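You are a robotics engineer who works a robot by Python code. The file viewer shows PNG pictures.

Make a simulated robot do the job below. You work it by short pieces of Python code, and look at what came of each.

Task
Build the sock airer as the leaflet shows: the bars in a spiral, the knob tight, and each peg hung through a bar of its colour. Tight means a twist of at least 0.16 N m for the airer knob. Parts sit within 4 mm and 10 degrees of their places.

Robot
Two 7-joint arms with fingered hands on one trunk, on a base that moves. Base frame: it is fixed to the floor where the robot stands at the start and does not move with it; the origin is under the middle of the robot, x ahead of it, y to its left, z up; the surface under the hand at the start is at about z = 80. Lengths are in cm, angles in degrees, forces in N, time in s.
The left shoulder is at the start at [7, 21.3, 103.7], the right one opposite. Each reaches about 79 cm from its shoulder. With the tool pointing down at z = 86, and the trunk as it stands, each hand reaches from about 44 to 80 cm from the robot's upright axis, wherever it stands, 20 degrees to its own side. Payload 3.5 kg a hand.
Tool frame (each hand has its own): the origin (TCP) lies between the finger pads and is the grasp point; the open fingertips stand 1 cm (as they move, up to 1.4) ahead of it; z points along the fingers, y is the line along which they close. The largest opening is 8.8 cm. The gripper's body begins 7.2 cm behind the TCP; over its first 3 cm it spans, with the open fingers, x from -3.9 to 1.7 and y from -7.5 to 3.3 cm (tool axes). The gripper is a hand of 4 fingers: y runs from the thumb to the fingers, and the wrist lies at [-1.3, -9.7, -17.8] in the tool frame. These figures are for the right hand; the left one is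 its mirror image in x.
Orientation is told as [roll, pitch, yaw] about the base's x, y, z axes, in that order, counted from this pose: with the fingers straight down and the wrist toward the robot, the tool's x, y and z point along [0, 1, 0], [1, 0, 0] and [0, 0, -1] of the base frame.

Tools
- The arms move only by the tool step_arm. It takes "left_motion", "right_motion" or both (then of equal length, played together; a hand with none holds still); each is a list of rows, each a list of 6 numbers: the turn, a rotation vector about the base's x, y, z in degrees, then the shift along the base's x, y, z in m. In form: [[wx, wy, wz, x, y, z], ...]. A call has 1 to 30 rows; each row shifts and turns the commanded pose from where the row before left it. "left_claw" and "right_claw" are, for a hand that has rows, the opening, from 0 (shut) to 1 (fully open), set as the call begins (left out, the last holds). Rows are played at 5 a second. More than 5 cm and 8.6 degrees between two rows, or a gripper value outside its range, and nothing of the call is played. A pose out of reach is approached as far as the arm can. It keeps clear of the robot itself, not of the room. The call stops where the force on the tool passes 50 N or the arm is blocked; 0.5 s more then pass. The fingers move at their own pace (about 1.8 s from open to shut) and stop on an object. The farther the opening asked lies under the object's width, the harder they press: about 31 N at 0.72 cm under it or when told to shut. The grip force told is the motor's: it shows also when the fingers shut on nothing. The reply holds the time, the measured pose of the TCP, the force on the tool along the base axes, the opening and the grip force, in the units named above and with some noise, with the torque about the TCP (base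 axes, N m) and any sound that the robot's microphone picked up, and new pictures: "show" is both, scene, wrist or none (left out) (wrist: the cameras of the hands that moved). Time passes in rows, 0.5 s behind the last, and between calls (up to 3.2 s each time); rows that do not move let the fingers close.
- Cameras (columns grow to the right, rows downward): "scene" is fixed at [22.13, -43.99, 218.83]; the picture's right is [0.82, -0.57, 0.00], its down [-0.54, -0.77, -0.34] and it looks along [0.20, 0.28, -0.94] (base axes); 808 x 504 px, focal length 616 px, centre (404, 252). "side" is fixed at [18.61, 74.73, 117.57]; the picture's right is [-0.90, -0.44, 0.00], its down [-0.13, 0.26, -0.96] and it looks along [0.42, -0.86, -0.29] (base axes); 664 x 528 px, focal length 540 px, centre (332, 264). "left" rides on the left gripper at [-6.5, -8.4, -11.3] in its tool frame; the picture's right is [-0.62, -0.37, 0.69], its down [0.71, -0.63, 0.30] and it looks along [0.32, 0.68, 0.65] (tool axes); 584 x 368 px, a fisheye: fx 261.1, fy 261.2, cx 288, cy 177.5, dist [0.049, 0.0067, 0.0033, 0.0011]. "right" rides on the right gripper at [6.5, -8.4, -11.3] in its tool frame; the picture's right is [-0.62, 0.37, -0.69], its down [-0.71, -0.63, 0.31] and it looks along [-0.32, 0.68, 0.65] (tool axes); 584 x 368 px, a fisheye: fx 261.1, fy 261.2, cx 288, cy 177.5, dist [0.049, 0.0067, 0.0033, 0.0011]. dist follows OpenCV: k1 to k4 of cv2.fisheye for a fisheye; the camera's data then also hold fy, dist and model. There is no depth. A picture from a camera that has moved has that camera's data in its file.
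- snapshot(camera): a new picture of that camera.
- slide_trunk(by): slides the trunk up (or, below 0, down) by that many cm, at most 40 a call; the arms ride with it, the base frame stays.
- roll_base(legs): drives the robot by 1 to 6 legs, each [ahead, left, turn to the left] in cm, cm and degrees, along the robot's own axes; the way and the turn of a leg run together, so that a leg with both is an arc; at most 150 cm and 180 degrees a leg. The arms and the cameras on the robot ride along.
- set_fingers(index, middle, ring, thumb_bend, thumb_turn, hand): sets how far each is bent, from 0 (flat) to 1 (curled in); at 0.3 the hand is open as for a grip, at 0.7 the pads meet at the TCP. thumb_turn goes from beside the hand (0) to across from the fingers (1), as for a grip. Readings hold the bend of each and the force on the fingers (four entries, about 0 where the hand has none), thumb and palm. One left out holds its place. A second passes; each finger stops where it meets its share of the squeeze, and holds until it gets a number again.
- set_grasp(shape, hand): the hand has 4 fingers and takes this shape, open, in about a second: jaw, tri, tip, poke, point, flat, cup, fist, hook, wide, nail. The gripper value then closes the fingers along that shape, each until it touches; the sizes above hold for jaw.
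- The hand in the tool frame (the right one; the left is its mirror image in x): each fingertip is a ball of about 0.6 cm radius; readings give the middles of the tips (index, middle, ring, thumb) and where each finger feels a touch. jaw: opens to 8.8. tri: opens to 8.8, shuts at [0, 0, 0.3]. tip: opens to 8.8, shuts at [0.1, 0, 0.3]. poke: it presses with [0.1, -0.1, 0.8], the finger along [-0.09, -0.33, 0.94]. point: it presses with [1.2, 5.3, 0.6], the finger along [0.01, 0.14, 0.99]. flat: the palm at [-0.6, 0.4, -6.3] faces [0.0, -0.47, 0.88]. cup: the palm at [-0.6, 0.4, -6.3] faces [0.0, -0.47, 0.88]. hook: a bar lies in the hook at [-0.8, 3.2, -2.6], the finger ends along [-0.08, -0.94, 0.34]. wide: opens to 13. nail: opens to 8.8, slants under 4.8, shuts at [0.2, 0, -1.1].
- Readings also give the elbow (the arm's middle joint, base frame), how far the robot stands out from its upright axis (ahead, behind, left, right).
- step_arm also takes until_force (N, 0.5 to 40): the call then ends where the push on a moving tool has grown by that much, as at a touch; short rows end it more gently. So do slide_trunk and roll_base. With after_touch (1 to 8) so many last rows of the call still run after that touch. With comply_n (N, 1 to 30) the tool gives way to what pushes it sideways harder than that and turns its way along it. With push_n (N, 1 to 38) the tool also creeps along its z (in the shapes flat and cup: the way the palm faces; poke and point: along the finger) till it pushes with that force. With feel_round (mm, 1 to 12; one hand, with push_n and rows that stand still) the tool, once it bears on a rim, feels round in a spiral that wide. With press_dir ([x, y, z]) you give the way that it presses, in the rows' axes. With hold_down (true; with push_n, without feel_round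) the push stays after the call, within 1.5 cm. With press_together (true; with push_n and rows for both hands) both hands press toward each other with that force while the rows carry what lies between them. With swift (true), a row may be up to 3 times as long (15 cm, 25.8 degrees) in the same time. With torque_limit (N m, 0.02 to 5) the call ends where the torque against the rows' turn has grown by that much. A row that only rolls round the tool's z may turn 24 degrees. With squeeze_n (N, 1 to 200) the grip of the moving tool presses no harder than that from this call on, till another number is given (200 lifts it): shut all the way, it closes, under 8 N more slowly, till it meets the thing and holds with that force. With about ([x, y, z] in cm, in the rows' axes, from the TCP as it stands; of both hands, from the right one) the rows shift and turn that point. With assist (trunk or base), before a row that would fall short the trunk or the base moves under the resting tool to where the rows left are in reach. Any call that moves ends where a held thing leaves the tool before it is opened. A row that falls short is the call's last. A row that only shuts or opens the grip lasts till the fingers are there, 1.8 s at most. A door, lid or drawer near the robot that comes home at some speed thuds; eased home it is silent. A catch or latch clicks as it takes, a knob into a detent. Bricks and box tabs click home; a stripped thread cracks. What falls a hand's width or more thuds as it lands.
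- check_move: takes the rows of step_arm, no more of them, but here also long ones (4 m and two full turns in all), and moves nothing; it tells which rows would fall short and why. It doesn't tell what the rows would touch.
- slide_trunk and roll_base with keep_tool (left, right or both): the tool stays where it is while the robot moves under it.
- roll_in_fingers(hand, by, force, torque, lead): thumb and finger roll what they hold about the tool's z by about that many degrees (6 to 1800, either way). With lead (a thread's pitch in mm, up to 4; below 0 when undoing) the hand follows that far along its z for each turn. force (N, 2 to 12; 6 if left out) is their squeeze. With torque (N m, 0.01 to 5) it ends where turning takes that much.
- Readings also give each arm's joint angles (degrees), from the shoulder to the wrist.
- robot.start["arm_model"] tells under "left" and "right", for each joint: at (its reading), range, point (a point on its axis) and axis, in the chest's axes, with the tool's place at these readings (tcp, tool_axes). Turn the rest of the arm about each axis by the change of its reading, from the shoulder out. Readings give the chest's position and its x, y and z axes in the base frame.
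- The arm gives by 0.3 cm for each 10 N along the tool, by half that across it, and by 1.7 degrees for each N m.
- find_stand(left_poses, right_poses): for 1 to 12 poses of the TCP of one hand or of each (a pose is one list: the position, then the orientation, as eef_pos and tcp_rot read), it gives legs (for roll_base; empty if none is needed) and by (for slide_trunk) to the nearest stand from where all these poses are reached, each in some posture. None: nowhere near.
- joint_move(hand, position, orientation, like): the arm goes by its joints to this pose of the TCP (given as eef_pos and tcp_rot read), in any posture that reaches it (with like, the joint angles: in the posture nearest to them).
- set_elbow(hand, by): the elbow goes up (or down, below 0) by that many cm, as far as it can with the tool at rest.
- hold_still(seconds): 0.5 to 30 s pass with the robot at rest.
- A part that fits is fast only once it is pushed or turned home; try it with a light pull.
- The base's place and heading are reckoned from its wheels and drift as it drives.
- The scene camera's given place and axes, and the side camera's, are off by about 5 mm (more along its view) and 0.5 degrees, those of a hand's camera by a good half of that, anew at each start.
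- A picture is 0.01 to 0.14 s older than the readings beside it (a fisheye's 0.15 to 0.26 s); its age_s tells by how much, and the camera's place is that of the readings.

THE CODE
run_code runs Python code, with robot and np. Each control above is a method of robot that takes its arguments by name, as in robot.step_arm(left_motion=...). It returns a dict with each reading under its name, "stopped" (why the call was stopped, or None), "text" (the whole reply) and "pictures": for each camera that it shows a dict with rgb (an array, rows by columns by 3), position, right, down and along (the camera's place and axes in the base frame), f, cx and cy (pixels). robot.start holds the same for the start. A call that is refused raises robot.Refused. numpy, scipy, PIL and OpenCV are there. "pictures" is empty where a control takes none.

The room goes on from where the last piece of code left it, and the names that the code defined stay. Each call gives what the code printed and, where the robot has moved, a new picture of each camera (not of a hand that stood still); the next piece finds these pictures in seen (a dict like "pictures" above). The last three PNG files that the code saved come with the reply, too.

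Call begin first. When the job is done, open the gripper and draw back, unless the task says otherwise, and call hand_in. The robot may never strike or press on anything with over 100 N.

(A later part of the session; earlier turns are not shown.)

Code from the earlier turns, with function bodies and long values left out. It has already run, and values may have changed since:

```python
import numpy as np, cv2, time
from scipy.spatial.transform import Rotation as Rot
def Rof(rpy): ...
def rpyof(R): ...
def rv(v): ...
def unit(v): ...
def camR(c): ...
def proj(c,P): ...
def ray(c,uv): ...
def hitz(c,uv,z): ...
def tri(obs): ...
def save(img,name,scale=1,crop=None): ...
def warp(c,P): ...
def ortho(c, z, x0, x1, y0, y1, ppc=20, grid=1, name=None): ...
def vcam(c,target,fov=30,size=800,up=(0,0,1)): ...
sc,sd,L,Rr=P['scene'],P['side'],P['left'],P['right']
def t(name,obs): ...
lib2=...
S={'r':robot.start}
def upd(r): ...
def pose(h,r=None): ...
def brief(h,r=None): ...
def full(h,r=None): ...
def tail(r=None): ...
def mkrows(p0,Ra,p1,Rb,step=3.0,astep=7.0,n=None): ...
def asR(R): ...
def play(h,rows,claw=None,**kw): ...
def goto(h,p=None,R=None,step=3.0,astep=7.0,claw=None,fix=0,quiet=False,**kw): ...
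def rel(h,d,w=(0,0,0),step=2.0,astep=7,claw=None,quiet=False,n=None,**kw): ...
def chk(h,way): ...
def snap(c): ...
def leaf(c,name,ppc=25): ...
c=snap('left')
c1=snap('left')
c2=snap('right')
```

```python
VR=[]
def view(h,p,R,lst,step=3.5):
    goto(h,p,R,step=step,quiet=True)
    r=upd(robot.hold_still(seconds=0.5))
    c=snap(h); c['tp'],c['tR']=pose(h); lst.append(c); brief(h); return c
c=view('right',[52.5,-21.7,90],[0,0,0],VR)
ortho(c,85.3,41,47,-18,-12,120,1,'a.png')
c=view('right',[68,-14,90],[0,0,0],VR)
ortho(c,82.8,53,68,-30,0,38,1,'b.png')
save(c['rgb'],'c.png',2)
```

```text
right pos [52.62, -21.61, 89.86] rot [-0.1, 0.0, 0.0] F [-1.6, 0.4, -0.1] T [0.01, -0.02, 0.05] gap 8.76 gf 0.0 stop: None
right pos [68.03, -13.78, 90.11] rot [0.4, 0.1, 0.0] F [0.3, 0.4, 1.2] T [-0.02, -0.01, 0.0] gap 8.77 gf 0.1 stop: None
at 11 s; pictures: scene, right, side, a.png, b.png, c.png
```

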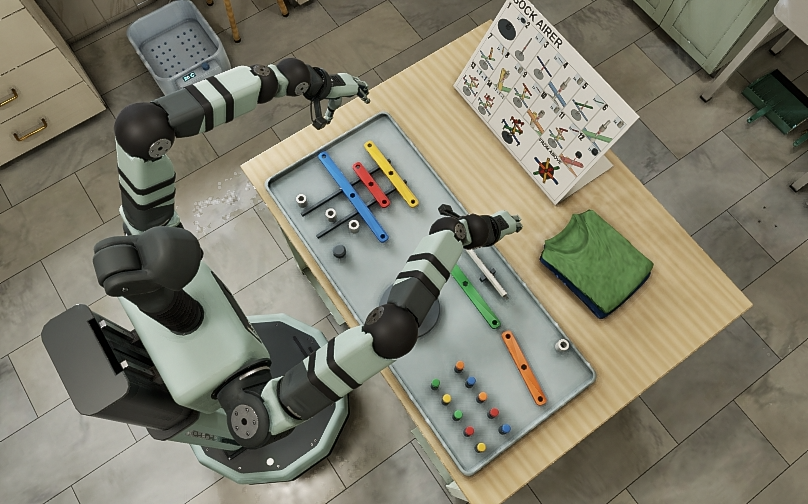

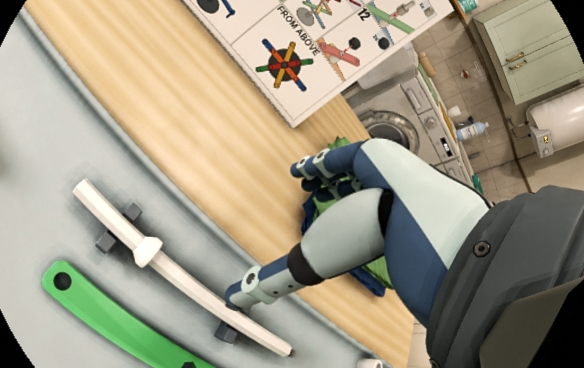

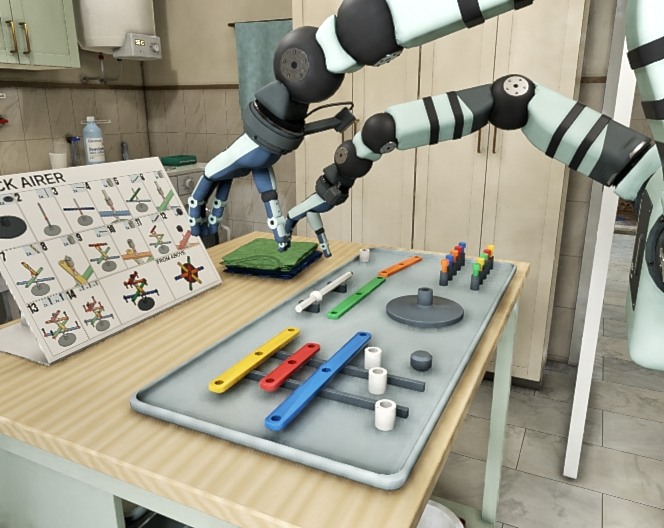

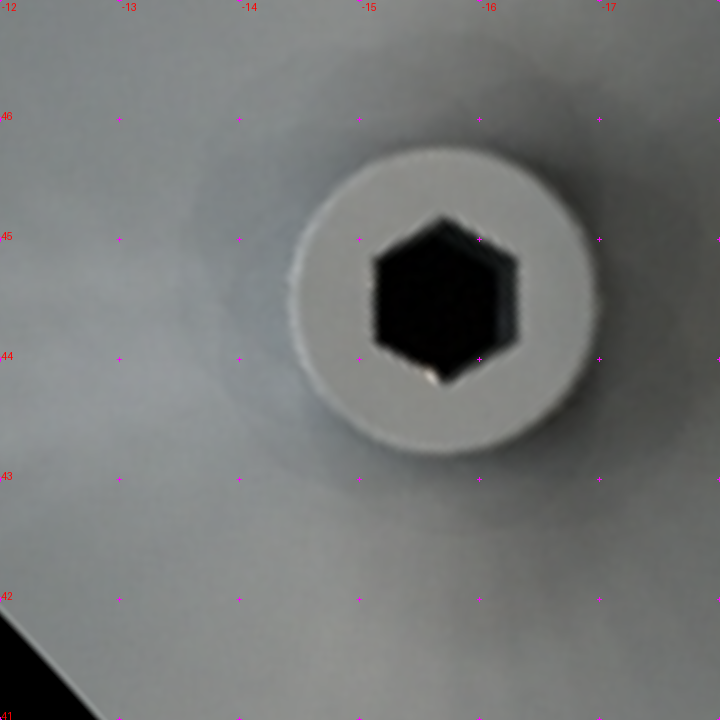

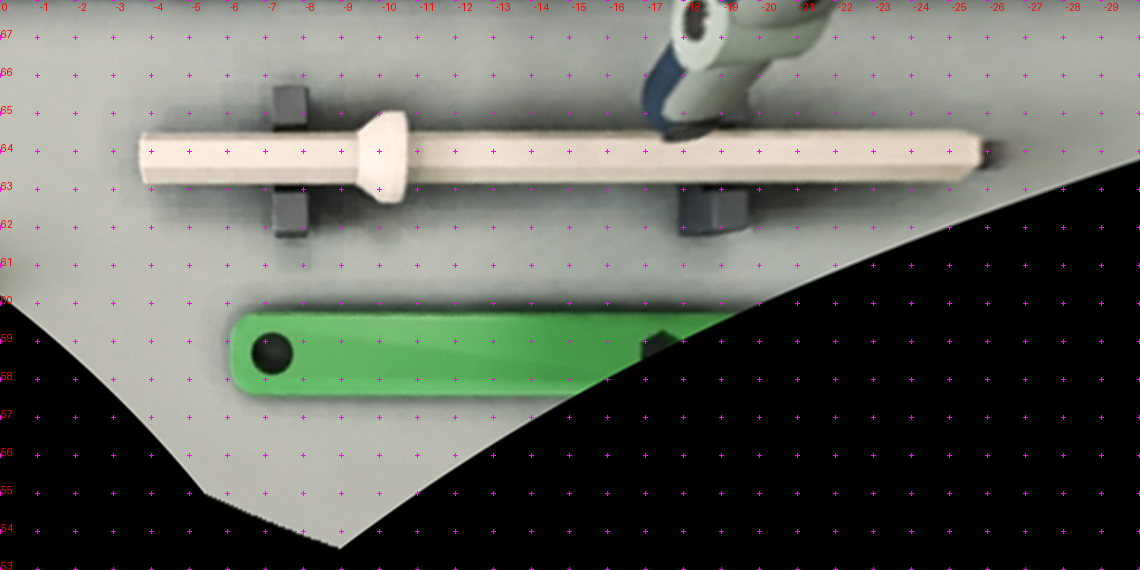

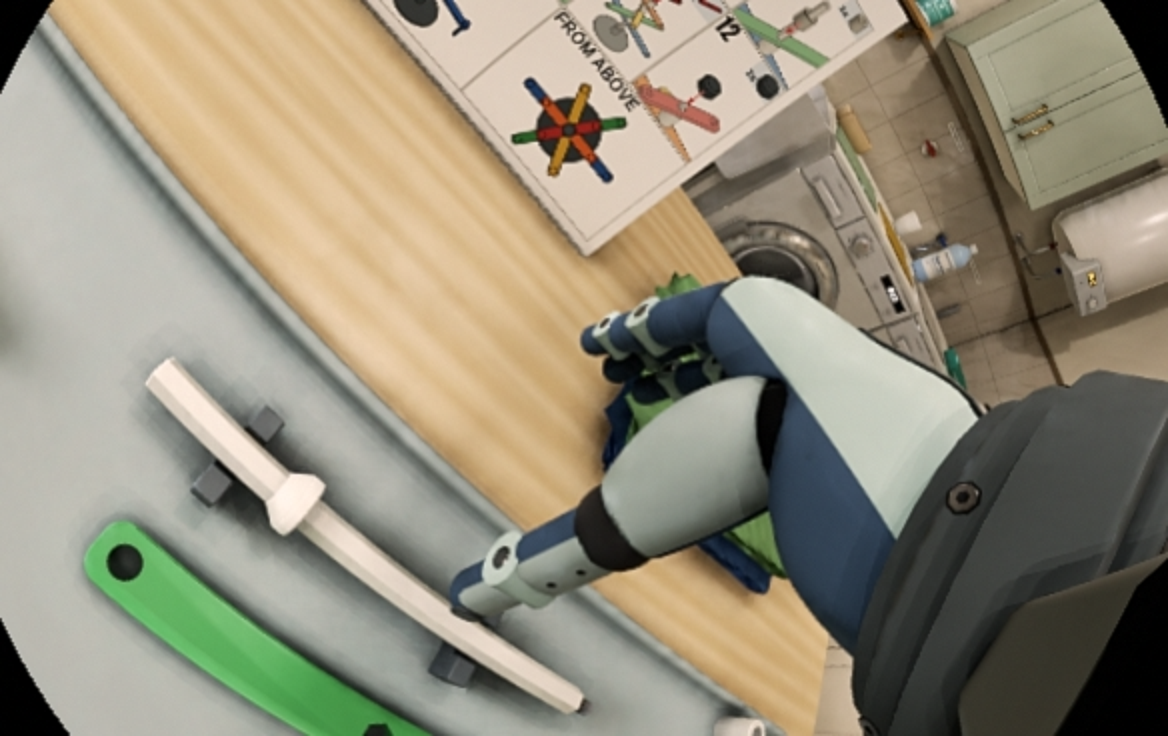

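```python
for p,R in [([60,-16,93],[0,0,0]),([56,-30,94],[0,10,0]),([52,-24,96],[0,15,-35]),([56,-14,94],[0,15,35]),([50,-14,95],[-20,15,0]),([54,-28,95],[20,20,10]),([52,-2,96],[0,15,20]),([58,-42,94],[0,12,-10]),([50,-30,100],[0,25,-20])]:
    c=view('right',p,R,VR); tail()
ims=[c['rgb'] for c in VR[2:]]
save(np.vstack([np.hstack(ims[i:i+3]) for i in (0,3,6)]),'a.png')
```

```text
right pos [59.96, -16.16, 93.09] rot [0.0, -0.2, -0.1] F [0.4, 0.6, -0.1] T [-0.05, -0.02, -0.04] gap 8.77 gf 0.0 stop: None

right pos [55.86, -29.94, 94.17] rot [0.1, 10.0, 0.2] F [0.0, -0.1, 0.3] T [0.0, 0.01, -0.03] gap 8.77 gf 0.1 stop: None

right pos [52.18, -24.13, 95.77] rot [-0.4, 15.1, -35.2] F [-0.4, 0.6, -0.3] T [-0.01, -0.01, -0.02] gap 8.77 gf 0.1 stop: None

right pos [55.9, -14.01, 93.91] rot [0.4, 15.1, 34.8] F [1.0, 0.2, -0.2] T [0.0, 0.02, -0.01] gap 8.77 gf 0.0 stop: None

right pos [50.05, -13.91, 94.99] rot [-20.1, 14.9, 0.1] F [-1.0, 1.0, 0.5] T [-0.01, -0.02, 0.0] gap 8.77 gf 0.1 stop: None

right pos [53.91, -28.32, 95.12] rot [20.0, 19.9, 10.2] F [0.0, 0.4, 0.6] T [0.01, -0.01, -0.01] gap 8.77 gf 0.0 stop: None

right pos [52.09, -1.6, 95.93] rot [0.1, 15.0, 19.9] F [0.0, 0.3, 0.4] T [0.01, -0.02, -0.02] gap 8.77 gf 0.0 stop: None

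right pos [58.09, -42.17, 94.11] rot [0.0, 12.2, -9.6] F [0.4, 0.3, 0.0] T [-0.01, 0.01, 0.01] gap 8.77 gf 0.0 stop: None

right pos [49.94, -29.92, 100.05] rot [-0.5, 24.8, -20.3] F [0.4, -1.0, 0.7] T [-0.04, -0.01, 0.0] gap 8.77 gf 0.0 stop: None
at 33 s; pictures: scene, right, side, a.png
```

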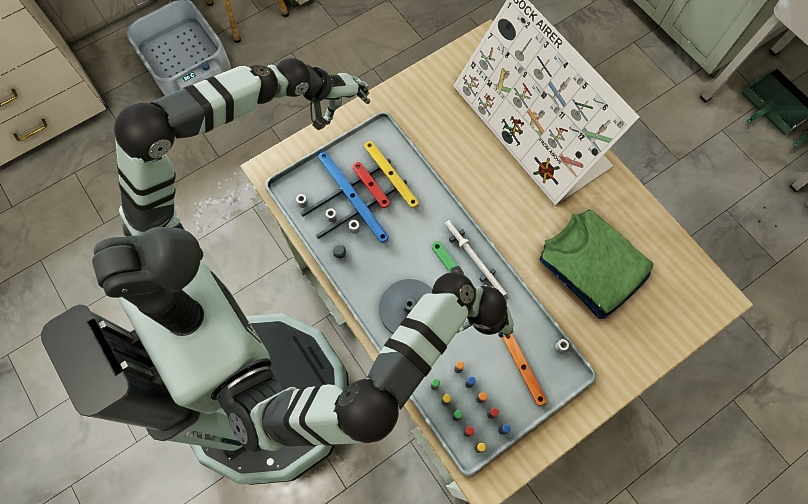

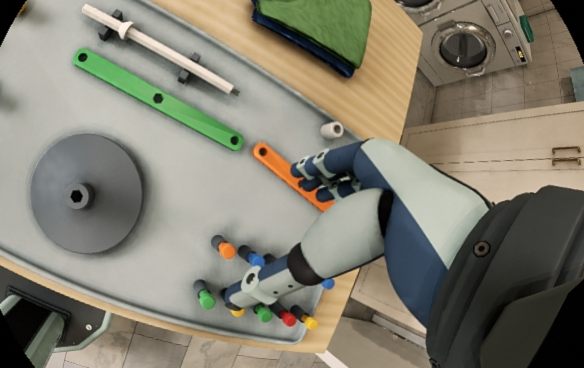

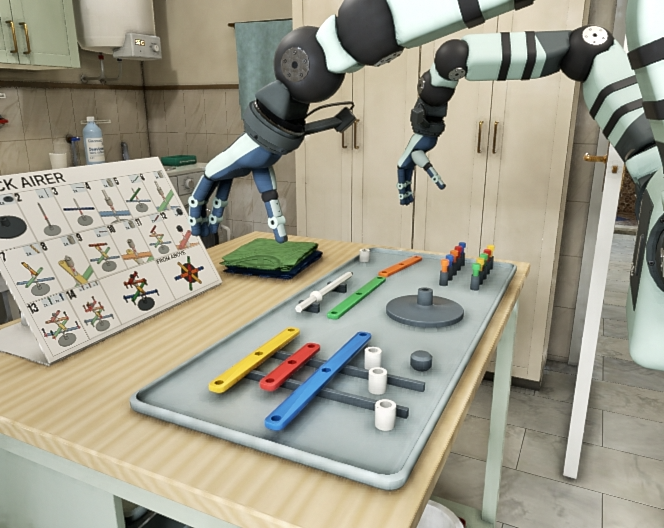

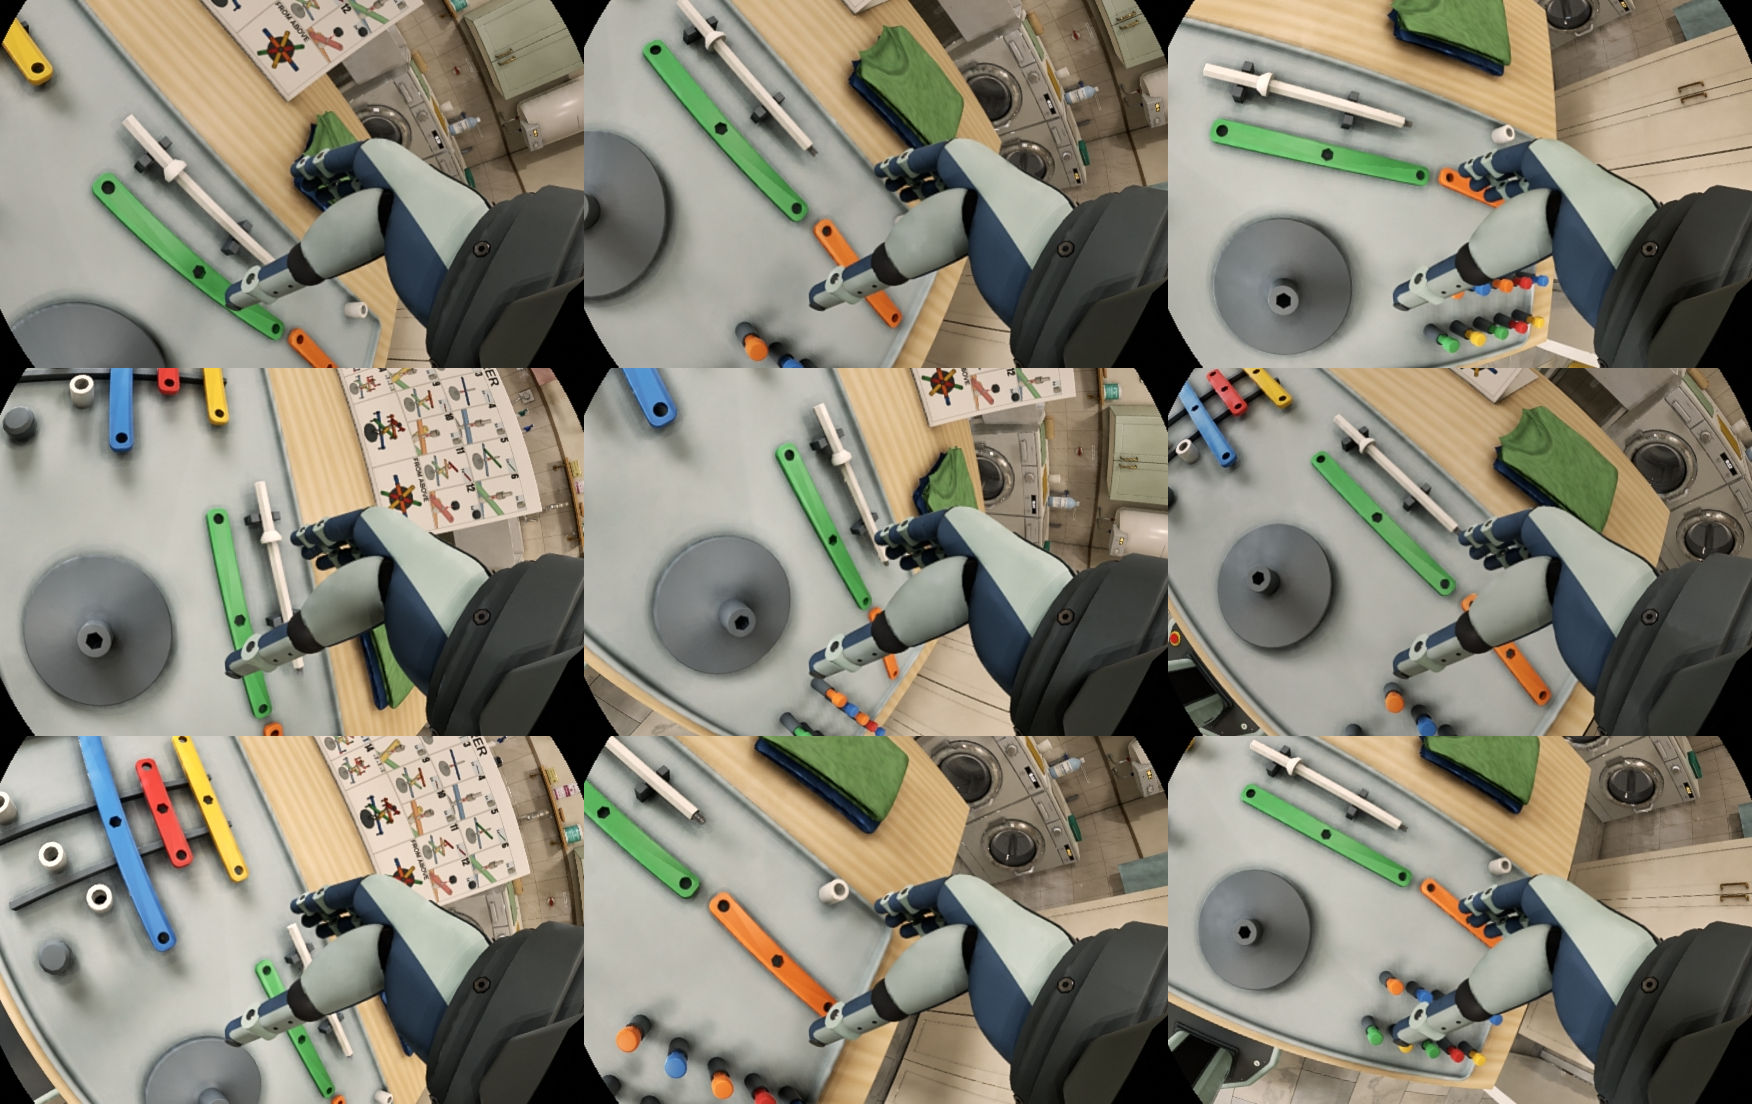

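```python
goto('right',[52,-46,104],[0,0,-10]); 
VL=[c1]
for p,R in [([56,22,95],[0,10,0]),([52,16,95],[0,15,35]),([56,14,94],[0,15,-30]),([50,24,95],[-20,18,0]),([48,8,95],[20,15,0]),([54,-4,95],[0,15,-20]),([50,-10,95],[0,15,-45]),([56,-8,94],[0,10,10]),([50,0,97],[-20,15,-10])]:
    c=view('left',p,R,VL); tail()
goto('left',[52,26,102],[0,0,0])
ims=[c['rgb'] for c in VL[1:]]
save(np.vstack([np.hstack(ims[i:i+3]) for i in (0,3,6)]),'a.png')
```

```text
right pos [51.99, -45.97, 104.0] rot [0.5, 0.0, -10.1] F [0.7, -1.1, 1.0] T [0.02, 0.01, -0.03] gap 8.77 gf 0.0 stop: None
left pos [55.97, 21.9, 95.0] rot [-0.1, 9.8, 0.3] F [-0.3, 0.6, -0.7] T [-0.02, 0.03, -0.05] gap 8.76 gf 0.0 stop: None

left pos [51.83, 16.03, 95.09] rot [0.4, 15.0, 35.1] F [-0.6, -0.6, 0.7] T [0.01, -0.02, 0.01] gap 8.76 gf 0.1 stop: None

left pos [56.19, 13.82, 94.01] rot [-0.2, 15.1, -30.2] F [0.3, -0.9, -0.4] T [-0.01, 0.01, 0.0] gap 8.76 gf 0.1 stop: None

left pos [50.11, 24.2, 94.87] rot [-19.9, 17.9, 0.0] F [-0.3, 0.1, -0.4] T [-0.02, -0.01, 0.01] gap 8.76 gf 0.0 stop: None

left pos [48.02, 7.95, 94.81] rot [19.8, 14.9, 0.0] F [1.0, 0.2, -0.2] T [0.03, 0.02, 0.01] gap 8.76 gf 0.1 stop: None

left pos [53.92, -4.08, 95.24] rot [0.2, 15.0, -19.8] F [0.8, -0.2, -0.8] T [-0.01, -0.03, 0.0] gap 8.76 gf 0.1 stop: None

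left pos [49.82, -9.81, 94.92] rot [-0.1, 15.3, -45.3] F [-0.8, 0.4, 0.8] T [0.0, 0.01, -0.01] gap 8.76 gf 0.0 stop: None

left pos [55.71, -8.16, 94.22] rot [0.0, 10.2, 6.5] F [-1.1, -0.7, 0.7] T [-0.01, -0.01, -0.03] gap 8.76 gf 0.0 stop: None

left pos [50.0, 0.17, 96.82] rot [-19.8, 14.8, -9.7] F [-0.9, -0.4, 0.2] T [-0.01, 0.0, -0.01] gap 8.76 gf 0.1 stop: None

left pos [51.76, 25.82, 102.08] rot [-0.5, 0.4, -0.1] F [-0.1, 0.2, 0.5] T [-0.01, 0.02, 0.0] gap 8.76 gf 0.1 stop: None
at 60 s; pictures: scene, right, left, side, a.png
```

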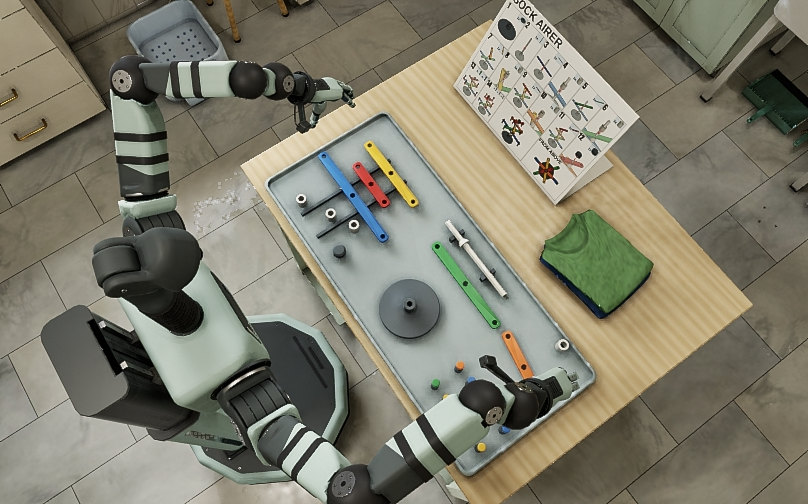

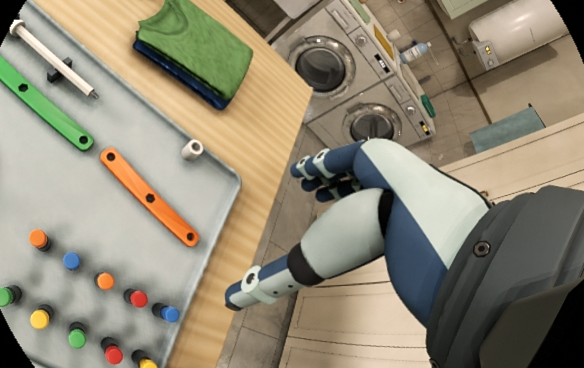

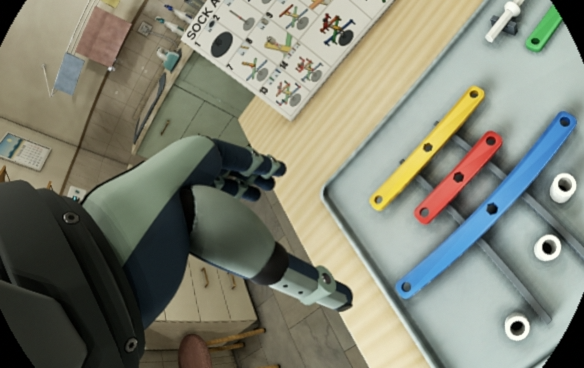

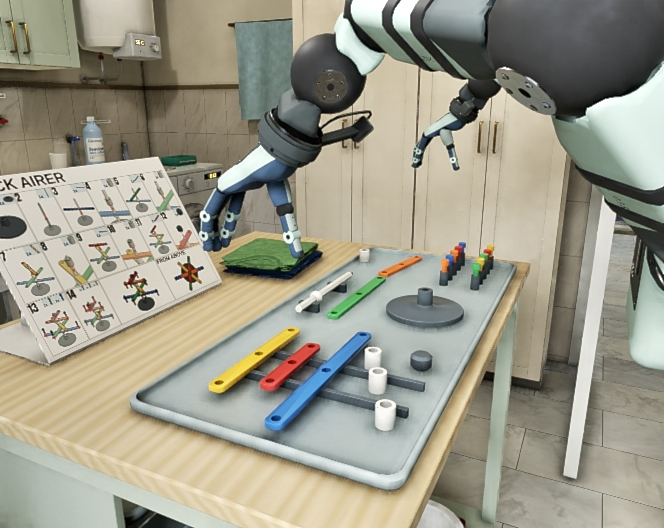

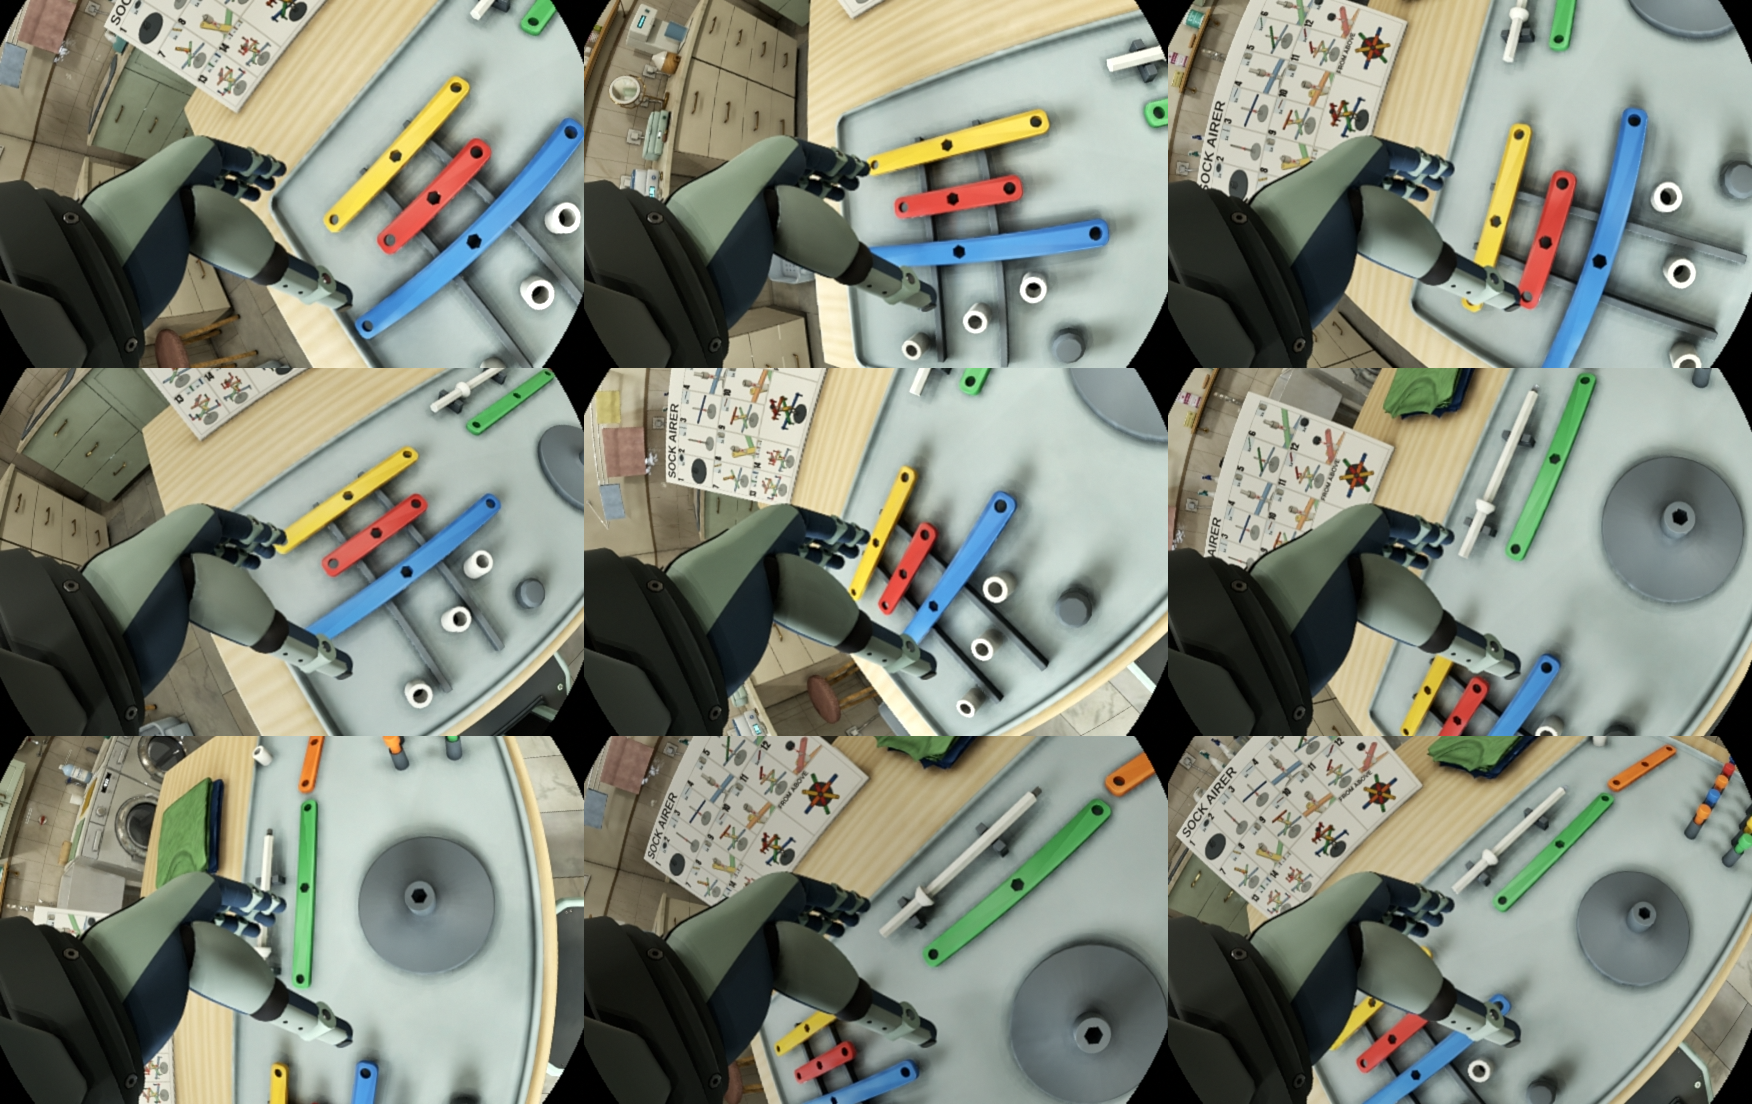

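```python
from scipy import ndimage as ndi
from scipy.optimize import least_squares
PT={'sock':[44.45,-15.65,85.3],
'g0':[58.3,-6.5,81.3],'g1':[58.3,-17.8,81.3],'g2':[58.3,-29.1,81.3],
'o0':[58.6,-33,81.3],'o1':[57.2,-40.4,81.3],'o2':[55.9,-47.9,81.3],
'b0':[48.7,28.5,82.7],'b1':[48.7,15.5,82.7],'b2':[48.7,2.5,82.7],
'r0':[54.2,21.3,82.7],'r1':[54.2,15.5,82.7],'r2':[54.2,9.7,82.7],
'y0':[59.8,24.8,82.7],'y1':[59.8,15.3,82.7],'y2':[59.8,5.8,82.7]}
PT={k:np.array(v) for k,v in PT.items()}
def patch(c,P,half=1.6,ppc=30):
    return ortho(c,P[2],P[0]-half,P[0]+half,P[1]-half,P[1]+half,ppc,0)
def findhole(c,P,gray=False,half=1.7,ppc=30,rr=(0.45,0.8),maxd=0.9):
    P=np.array(P,float)
    uv=proj(c,P)
    H,W=c['rgb'].shape[:2]
    if not(6<uv[0]<W-6 and 6<uv[1]<H-6): return None
    im=patch(c,P,half,ppc).astype(float)
    g=im.mean(2) if gray else im.max(2)-im.min(2)
    n=g.shape[0]; 
    hi=np.percentile(g[n//4:3*n//4,n//4:3*n//4],80); lo=np.percentile(g[n//4:3*n//4,n//4:3*n//4],3)
    if hi-lo<30: return None
    lab,m=ndi.label(g<(hi+lo)/2); best=None
    for i in range(1,m+1):
        M=ndi.binary_fill_holes(lab==i)
        if M[0].any() or M[-1].any() or M[:,0].any() or M[:,-1].any(): continue
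        r=np.sqrt(M.sum()/np.pi)/ppc
        if not rr[0]<r<rr[1]: continue
        ij=np.argwhere(M); m0=ij.mean(0); ev=np.linalg.eigvalsh(np.cov(ij.T))
        if ev[1]/ev[0]>1.35: continue
        Q=np.array([P[0]+half-(m0[0]+.5)/ppc,P[1]+half-(m0[1]+.5)/ppc,P[2]])
        d=np.linalg.norm(Q-P)
        if d<maxd and (best is None or d<best[0]): best=(d,Q,r)
    if best is None: return None
    return proj(c,best[1]),best[2],best[1]
CAL={k:np.zeros(6) for k in ('left','right','scene','side')}
def cal(c,name,x=None):
    x=CAL[name] if x is None else x
    R=camR(c); R2=R@rv(x[3:]); d=dict(c); d['position']=np.array(c['position'])+R@x[:3]
    d['right'],d['down'],d['along']=R2.T; return d
scN,sdN=seen['scene'],seen['side']
ALL=[('right',c) for c in VR+[c2,seen['right']]]+[('left',c) for c in VL+[seen['left']]]+[('scene',scN),('scene',sc),('side',sdN)]
names=list(PT); cams=list(CAL)
for it in range(3):
    OBS=[]
    for i,(n,c) in enumerate(ALL):
        cc=cal(c,n)
        for k in names:
            f=findhole(cc,PT[k],k=='sock',maxd=1.0 if it==0 else 0.5)
            if f: OBS.append((i,k,f[0],f[1]))
    def res(x):
        C={n:x[6*j:6*j+6] for j,n in enumerate(cams)}; X=x[24:].reshape(-1,3)
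        cc=[cal(c,n,C[n]) for n,c in ALL]
        r=[(proj(cc[i],X[names.index(k)])-uv)/0.4 for i,k,uv,_ in OBS]
        pr=[C[n]/np.array([.4,.4,.4,.4,.4,.4] if n in('left','right') else [.6,.6,1,.6,.6,.6]) for n in cams]
        return np.concatenate(r+pr+[((X-np.array([PT[k] for k in names]))/3).ravel()])
    x0=np.concatenate([CAL[n] for n in cams]+[PT[k] for k in names])
    s=least_squares(res,x0,loss='soft_l1')
    for j,n in enumerate(cams): CAL[n]=s.x[6*j:6*j+6]
    for j,k in enumerate(names): PT[k]=s.x[24+3*j:27+3*j]
    r=res(s.x)[:2*len(OBS)].reshape(-1,2)*0.4
    print(it,len(OBS),'rms',np.sqrt((r**2).mean()))
for n in cams: print(n,np.round(CAL[n],3))
for k in names: print(k,np.round(PT[k],2),len([o for o in OBS if o[1]==k]),np.round(np.median([o[3] for o in OBS if o[1]==k]),3))
for i,(n,c) in enumerate(ALL):
    m=[j for j,o in enumerate(OBS) if o[0]==i]
    if m: print(i,n,len(m),np.round(r[m].mean(0),2),np.round(r[m].std(0),2))
```

```text
0 164 rms 0.6861157785975218
1 171 rms 0.6730171745949888
2 174 rms 0.6707470347015501
left [ 0.365  0.317 -0.17   0.486 -0.343 -0.163]
right [-0.373 -0.163 -0.629 -0.055  0.481 -0.196]
scene [-0.103 -0.107  0.411 -0.22   0.253 -0.326]
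side [ 0.108  0.14   0.141 -0.045 -0.08  -0.266]
sock [ 44.12 -15.3   85.1 ] 14 0.628
g0 [58.22 -6.71 81.17] 20 0.534
g1 [ 58.25 -17.88  81.11] 17 0.565
g2 [ 58.26 -29.11  81.21] 14 0.524
o0 [ 58.77 -33.35  81.29] 10 0.501
o1 [ 57.38 -40.8   81.38] 7 0.54
o2 [ 56.01 -48.3   81.51] 4 0.496
b0 [48.65 28.62 81.72] 5 0.546
b1 [48.7  15.4  82.25] 11 0.564
b2 [48.76  2.33 82.46] 10 0.523
r0 [54.01 21.18 82.27] 10 0.532
r1 [54.07 15.4  82.28] 14 0.543
r2 [54.1   9.6  82.29] 15 0.511
y0 [59.77 24.64 81.98] 5 0.49
y1 [59.8  15.17 82.23] 11 0.514
y2 [59.8   5.74 82.4 ] 7 0.517
0 right 5 [-0.18 -0.03] [0.18 0.22]
1 right 1 [-0.51 -0.41] [0. 0.]
2 right 5 [-0.02 -0.39] [0.33 0.22]
3 right 5 [-0.1  -0.05] [0.12 0.1 ]
4 right 5 [-0.18  0.9 ] [0.09 0.28]
5 right 7 [0.21 1.  ] [0.36 0.57]
6 right 3 [-0.32 -0.04] [0.19 0.3 ]
7 right 9 [0.8  0.73] [0.24 0.36]
8 right 6 [-0.46 -0.06] [0.12 0.21]
9 right 4 [0.06 0.12] [0.21 0.15]
10 right 4 [ 0.68 -0.92] [0.41 0.34]
11 right 7 [ 0.19 -1.55] [0.12 0.31]
12 right 4 [-1.58 -0.33] [0.28 0.06]
13 left 8 [-1.39 -2.05] [0.5  0.44]
14 left 8 [0.74 0.52] [0.31 0.34]
15 left 7 [ 0.38 -0.05] [0.47 0.14]
16 left 4 [-0.52 -0.4 ] [0.25 0.1 ]
17 left 6 [-0.1   0.28] [0.28 0.25]
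18 left 7 [0.24 0.83] [0.29 0.31]
19 left 8 [-0.07  0.16] [0.31 0.23]
20 left 7 [ 0.35 -0.51] [0.33 0.24]
21 left 8 [-0.12  0.05] [0.27 0.5 ]
22 left 9 [0.02 0.32] [0.17 0.26]
23 left 8 [-0.08 -0.68] [0.11 0.4 ]
24 scene 14 [0.01 0.01] [0.1 0.1]
25 scene 13 [-0.01 -0.01] [0.1 0.1]
26 side 2 [-0.  0.] [0.03 0.02]
at 60 s; pictures: none, as the robot has not moved
```

```python
A=[];B=[];t0=time.time()
for i in range(8):
    r=robot.snapshot(camera='left'); c=r['pictures']['left']
    A.append(np.r_[c['position'],c['along'],c['right']])
print(r.keys()); print(r['text'])
print(np.round(np.array(A),3)); print(time.time()-t0)
for i in range(8):
    r=upd(robot.hold_still(seconds=0.5)); B.append(r['left_eef_pos']+r['left_tcp_rot']+r['right_eef_pos']+r['right_tcp_rot']+r['robot x, y, heading']+r['chest position'])
print(np.array(B)); print(time.time()-t0); print(r['text'])
```

```text
dict_keys(['stopped', 'text', 'taken', 'pictures'])
taken
[[ 43.4    19.49  113.52    0.679   0.318  -0.661  -0.374  -0.625  -0.685]
 [ 43.4    19.49  113.52    0.679   0.318  -0.661  -0.374  -0.625  -0.685]
 [ 43.4    19.49  113.52    0.679   0.318  -0.661  -0.374  -0.625  -0.685]
 [ 43.4    19.49  113.52    0.679   0.318  -0.661  -0.374  -0.625  -0.685]
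 [ 43.4    19.49  113.52    0.679   0.318  -0.661  -0.374  -0.625  -0.685]
 [ 43.4    19.49  113.52    0.679   0.318  -0.661  -0.374  -0.625  -0.685]
 [ 43.4    19.49  113.52    0.679   0.318  -0.661  -0.374  -0.625  -0.685]
 [ 43.4    19.49  113.52    0.679   0.318  -0.661  -0.374  -0.625  -0.685]]
12.770608186721802
[[ 5.1860e+01  2.5740e+01  1.0206e+02 -5.0000e-01  4.0000e-01 -1.0000e-01
   5.1960e+01 -4.5990e+01  1.0382e+02  5.0000e-01  0.0000e+00 -1.0200e+01
  -2.8000e-01  1.5000e-01 -0.0000e+00  2.9000e-01 -1.7000e-01  1.0375e+02]
 [ 5.1890e+01  2.5740e+01  1.0211e+02 -5.0000e-01  4.0000e-01 -1.0000e-01
   5.1960e+01 -4.5990e+01  1.0381e+02  5.0000e-01  0.0000e+00 -1.0200e+01
  -2.8000e-01  1.5000e-01 -0.0000e+00  3.0000e-01 -1.7000e-01  1.0375e+02]
 [ 5.1890e+01  2.5750e+01  1.0211e+02 -5.0000e-01  4.0000e-01 -1.0000e-01
   5.1960e+01 -4.5990e+01  1.0381e+02  5.0000e-01  0.0000e+00 -1.0200e+01
  -2.8000e-01  1.5000e-01 -0.0000e+00  3.0000e-01 -1.7000e-01  1.0375e+02]
 [ 5.1890e+01  2.5750e+01  1.0211e+02 -5.0000e-01  4.0000e-01 -1.0000e-01
   5.1960e+01 -4.5990e+01  1.0382e+02  5.0000e-01  0.0000e+00 -1.0200e+01
  -2.8000e-01  1.5000e-01 -0.0000e+00  3.0000e-01 -1.7000e-01  1.0375e+02]
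 [ 5.1890e+01  2.5750e+01  1.0211e+02 -5.0000e-01  4.0000e-01 -1.0000e-01
   5.1960e+01 -4.5990e+01  1.0381e+02  5.0000e-01  0.0000e+00 -1.0200e+01
  -2.8000e-01  1.5000e-01 -0.0000e+00  3.0000e-01 -1.7000e-01  1.0375e+02]
 [ 5.1890e+01  2.5750e+01  1.0211e+02 -5.0000e-01  4.0000e-01 -1.0000e-01
   5.1960e+01 -4.5990e+01  1.0382e+02  5.0000e-01  0.0000e+00 -1.0200e+01
  -2.8000e-01  1.5000e-01 -0.0000e+00  3.0000e-01 -1.7000e-01  1.0375e+02]
 [ 5.1890e+01  2.5750e+01  1.0211e+02 -5.0000e-01  4.0000e-01 -1.0000e-01
   5.1960e+01 -4.5990e+01  1.0382e+02  5.0000e-01  0.0000e+00 -1.0200e+01
  -2.8000e-01  1.5000e-01 -0.0000e+00  3.0000e-01 -1.7000e-01  1.0375e+02]
 [ 5.1890e+01  2.5750e+01  1.0211e+02 -5.0000e-01  4.0000e-01 -1.0000e-01
   5.1960e+01 -4.5990e+01  1.0382e+02  5.0000e-01  0.0000e+00 -1.0200e+01
  -2.8000e-01  1.5000e-01 -0.0000e+00  3.0000e-01 -1.7000e-01  1.0375e+02]]
17.814964532852173
clock: 63.9
left_eef_pos: [51.89, 25.75, 102.11]
left_tcp_rot: [-0.5, 0.4, -0.1]
left_force: [-0.4, -0.4, -0.5]
left_mean force: [0.3, 0.07, -0.13]
left_ft_torque: [0.02, -0.01, 0.01]
left_finger_gap: 8.76
left_gripper_force: 0.1
left_shape: jaw
left_bend: [0.3, 0.3, 0.3, 0.3, 0.97]
left_finger forces: [0.0, 0.0, 0.0, 0.0, 0.0, 0.0]
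left_fingertips: [[-0.45, 4.89, 0.24], [0.95, 4.96, 0.3], [2.34, 4.97, -0.04], [-0.01, -5.08, 0.11]]
left_joint angles: [146.8, 46.6, 58.2, 103.0, 70.1, -9.7, -35.7]
left_elbow: [20.19, 41.0, 121.42]
right_eef_pos: [51.96, -45.99, 103.82]
right_tcp_rot: [0.5, 0.0, -10.2]
right_force: [-0.1, -0.9, -0.4]
right_mean force: [-0.43, -0.12, -0.02]
right_ft_torque: [-0.02, -0.04, -0.02]
right_finger_gap: 8.77
right_gripper_force: 0.2
right_shape: jaw
right_bend: [0.3, 0.3, 0.3, 0.3, 0.97]
right_finger forces: [0.0, 0.0, 0.0, 0.0, 0.0, 0.1]
right_fingertips: [[0.4, 4.91, 0.28], [-0.94, 4.96, 0.35], [-2.33, 5.04, 0.01], [0.03, -5.08, 0.12]]
right_joint angles: [164.7, 48.7, 19.7, 82.4, 56.0, -23.6, -54.8]
right_elbow: [15.08, -42.57, 122.77]
trunk travel left (down, up): [-60.0, 24.0]
robot x, y, heading: [-0.28, 0.15, -0.0]
stands out: [58.3, 26.5, 48.6, 51.1]
chest position: [0.3, -0.17, 103.75]
chest axes: [[1.0, 0.0, -0.0027], [0.0, 1.0, 0.0005], [0.0027, -0.0005, 1.0]]
at 64 s; pictures: scene, side
```

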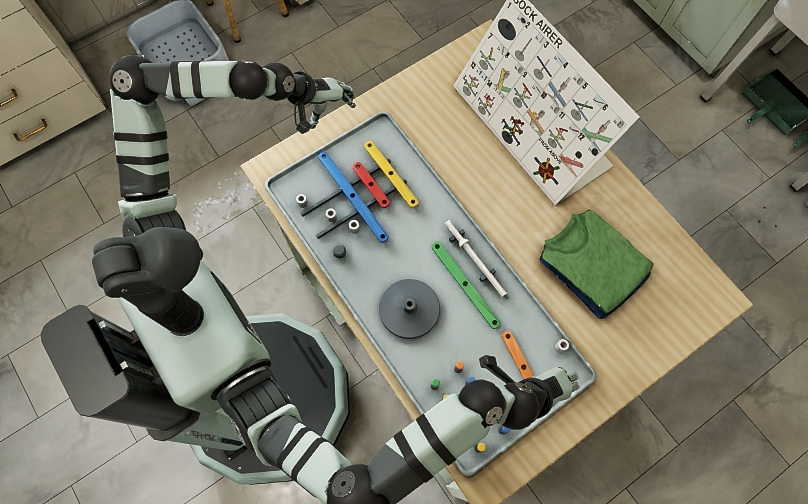

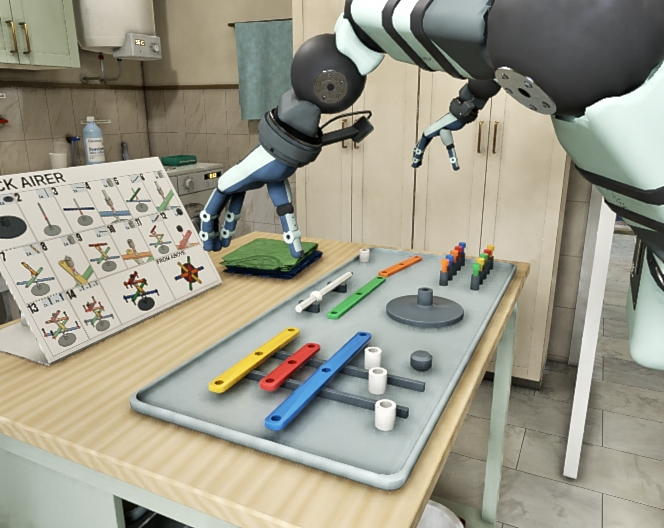

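```python
np.set_printoptions(suppress=True,precision=3,linewidth=170)
bad={11,12,13,23}
OB=[o for o in OBS if o[0] not in bad]
nv=len(ALL)
def res(x):
    C={n:x[6*j:6*j+6] for j,n in enumerate(cams)}; X=x[24:24+3*len(names)].reshape(-1,3); D=x[24+3*len(names):].reshape(-1,6)
    cc=[cal(c,n,C[n]+(D[i] if n in('left','right') else 0)) for i,(n,c) in enumerate(ALL)]
    r=[(proj(cc[i],X[names.index(k)])-uv)/(0.25 if ALL[i][0] in('left','right') else 0.15) for i,k,uv,_ in OB]
    pr=[C[n]/np.array([.3,.3,.4,.3,.3,.3] if n in('left','right') else [.5,.5,1,.5,.5,.5]) for n in cams]
    G=lambda k:X[names.index(k)]
    con=[]
    for b in 'gobry':
        con+=[(G(b+'0')+G(b+'2')-2*G(b+'1'))/0.02,[(G(b+'0')[2]-G(b+'2')[2])/0.02]]
    con+=[[(G('g1')[2]-G('o1')[2])/.02,(G('b1')[2]-G('r1')[2])/.02,(G('b1')[2]-G('y1')[2])/.02]]
    return np.concatenate(r+pr+con+[(D/np.array([.04,.04,.04,.08,.08,.08])).ravel()])
x0=np.concatenate([CAL[n] for n in cams]+[PT[k] for k in names]+[np.zeros(6*nv)])
s=least_squares(res,x0,loss='soft_l1',max_nfev=25)
for j,n in enumerate(cams): CAL[n]=s.x[6*j:6*j+6]
for j,k in enumerate(names): PT[k]=s.x[24+3*j:27+3*j]
r=res(s.x)[:2*len(OB)]; print('rms',np.sqrt((r**2).mean()))
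for n in cams: print(n,np.round(CAL[n],3))
for k in names: print(k,np.round(PT[k],2))
print(s.x[24+3*len(names):].reshape(-1,6))
```

```text
rms 0.4731159881946784
left [ 0.105  0.061 -0.233  0.162  0.018  0.084]
right [-0.092 -0.14  -0.567 -0.075 -0.011 -0.043]
scene [ 0.081  0.182  0.242 -0.085  0.196 -0.196]
side [ 0.041  0.013  0.25  -0.034 -0.028 -0.015]
sock [ 44.15 -15.36  85.15]
g0 [58.26 -6.72 81.28]
g1 [ 58.24 -17.92  81.27]
g2 [ 58.24 -29.12  81.28]
o0 [ 58.76 -33.36  81.28]
o1 [ 57.39 -40.86  81.28]
o2 [ 56.04 -48.35  81.29]
b0 [48.71 28.37 82.48]
b1 [48.76 15.38 82.48]
b2 [48.82  2.38 82.48]
r0 [54.09 21.16 82.47]
r1 [54.13 15.37 82.47]
r2 [54.16  9.58 82.47]
y0 [59.77 24.48 82.47]
y1 [59.83 15.1  82.47]
y2 [59.89  5.72 82.47]
[[-0.011 -0.009 -0.012  0.015 -0.041  0.053]
 [-0.032 -0.051 -0.013  0.023 -0.038  0.053]
 [ 0.014 -0.01   0.007  0.051  0.016 -0.027]
 [-0.025  0.003  0.027  0.028 -0.032 -0.031]
 [ 0.003  0.025 -0.009 -0.125  0.002  0.03 ]
 [ 0.006  0.068  0.046 -0.056  0.033 -0.104]
 [-0.002  0.006 -0.05  -0.008 -0.039  0.004]
 [ 0.018  0.022  0.064 -0.068  0.169 -0.076]
 [-0.013 -0.044 -0.     0.022 -0.027  0.051]
 [-0.005  0.017 -0.015 -0.013 -0.014 -0.065]
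 [ 0.078 -0.027 -0.021  0.07   0.073  0.079]
 [-0.     0.     0.     0.    -0.     0.   ]
 [-0.    -0.     0.     0.    -0.    -0.   ]
 [ 0.     0.    -0.     0.    -0.     0.   ]
 [ 0.01   0.012 -0.045  0.003  0.038  0.04 ]
 [ 0.015 -0.012 -0.003  0.006  0.038 -0.04 ]
 [-0.044 -0.016 -0.004  0.036 -0.069  0.018]
 [ 0.003 -0.036  0.006  0.022 -0.026  0.034]
 [-0.027  0.114 -0.008 -0.055 -0.033 -0.002]
 [-0.012  0.006 -0.038 -0.011 -0.003  0.036]
 [ 0.024 -0.026  0.038  0.048  0.052 -0.007]
 [-0.002  0.016  0.009  0.009  0.022 -0.031]
 [ 0.023  0.005  0.039 -0.054 -0.022 -0.045]
 [ 0.     0.     0.     0.     0.     0.   ]
 [ 0.     0.     0.     0.     0.     0.   ]
 [ 0.     0.     0.     0.     0.     0.   ]
 [ 0.     0.     0.     0.     0.     0.   ]]
at 64 s; pictures: none, as the robot has not moved
```

```python
CR=[cal(c,'right') for c in VR]; CL=[cal(c,'left') for c in VL]
ims=[ortho(c,82.5,61,67,-28,-2,45,1) for c in (CR[1],CR[3],CR[4],CL[8])]
save(np.vstack(ims),'a.png')
v=vcam(CL[4],[64,-8,82],22,600); v2=vcam(CL[2],[64,-6,82],22,600); v3=vcam(CR[9],[64,-24,82],25,600)
save(np.hstack([v['rgb'],v2['rgb'],v3['rgb']]),'b.png')
sdC=cal(sdN,'side'); scC=cal(scN,'scene')
save(sdN['rgb'],'c.png',4,(280,235,510,440))
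```

```text
at 64 s; pictures: a.png, b.png, c.png
```

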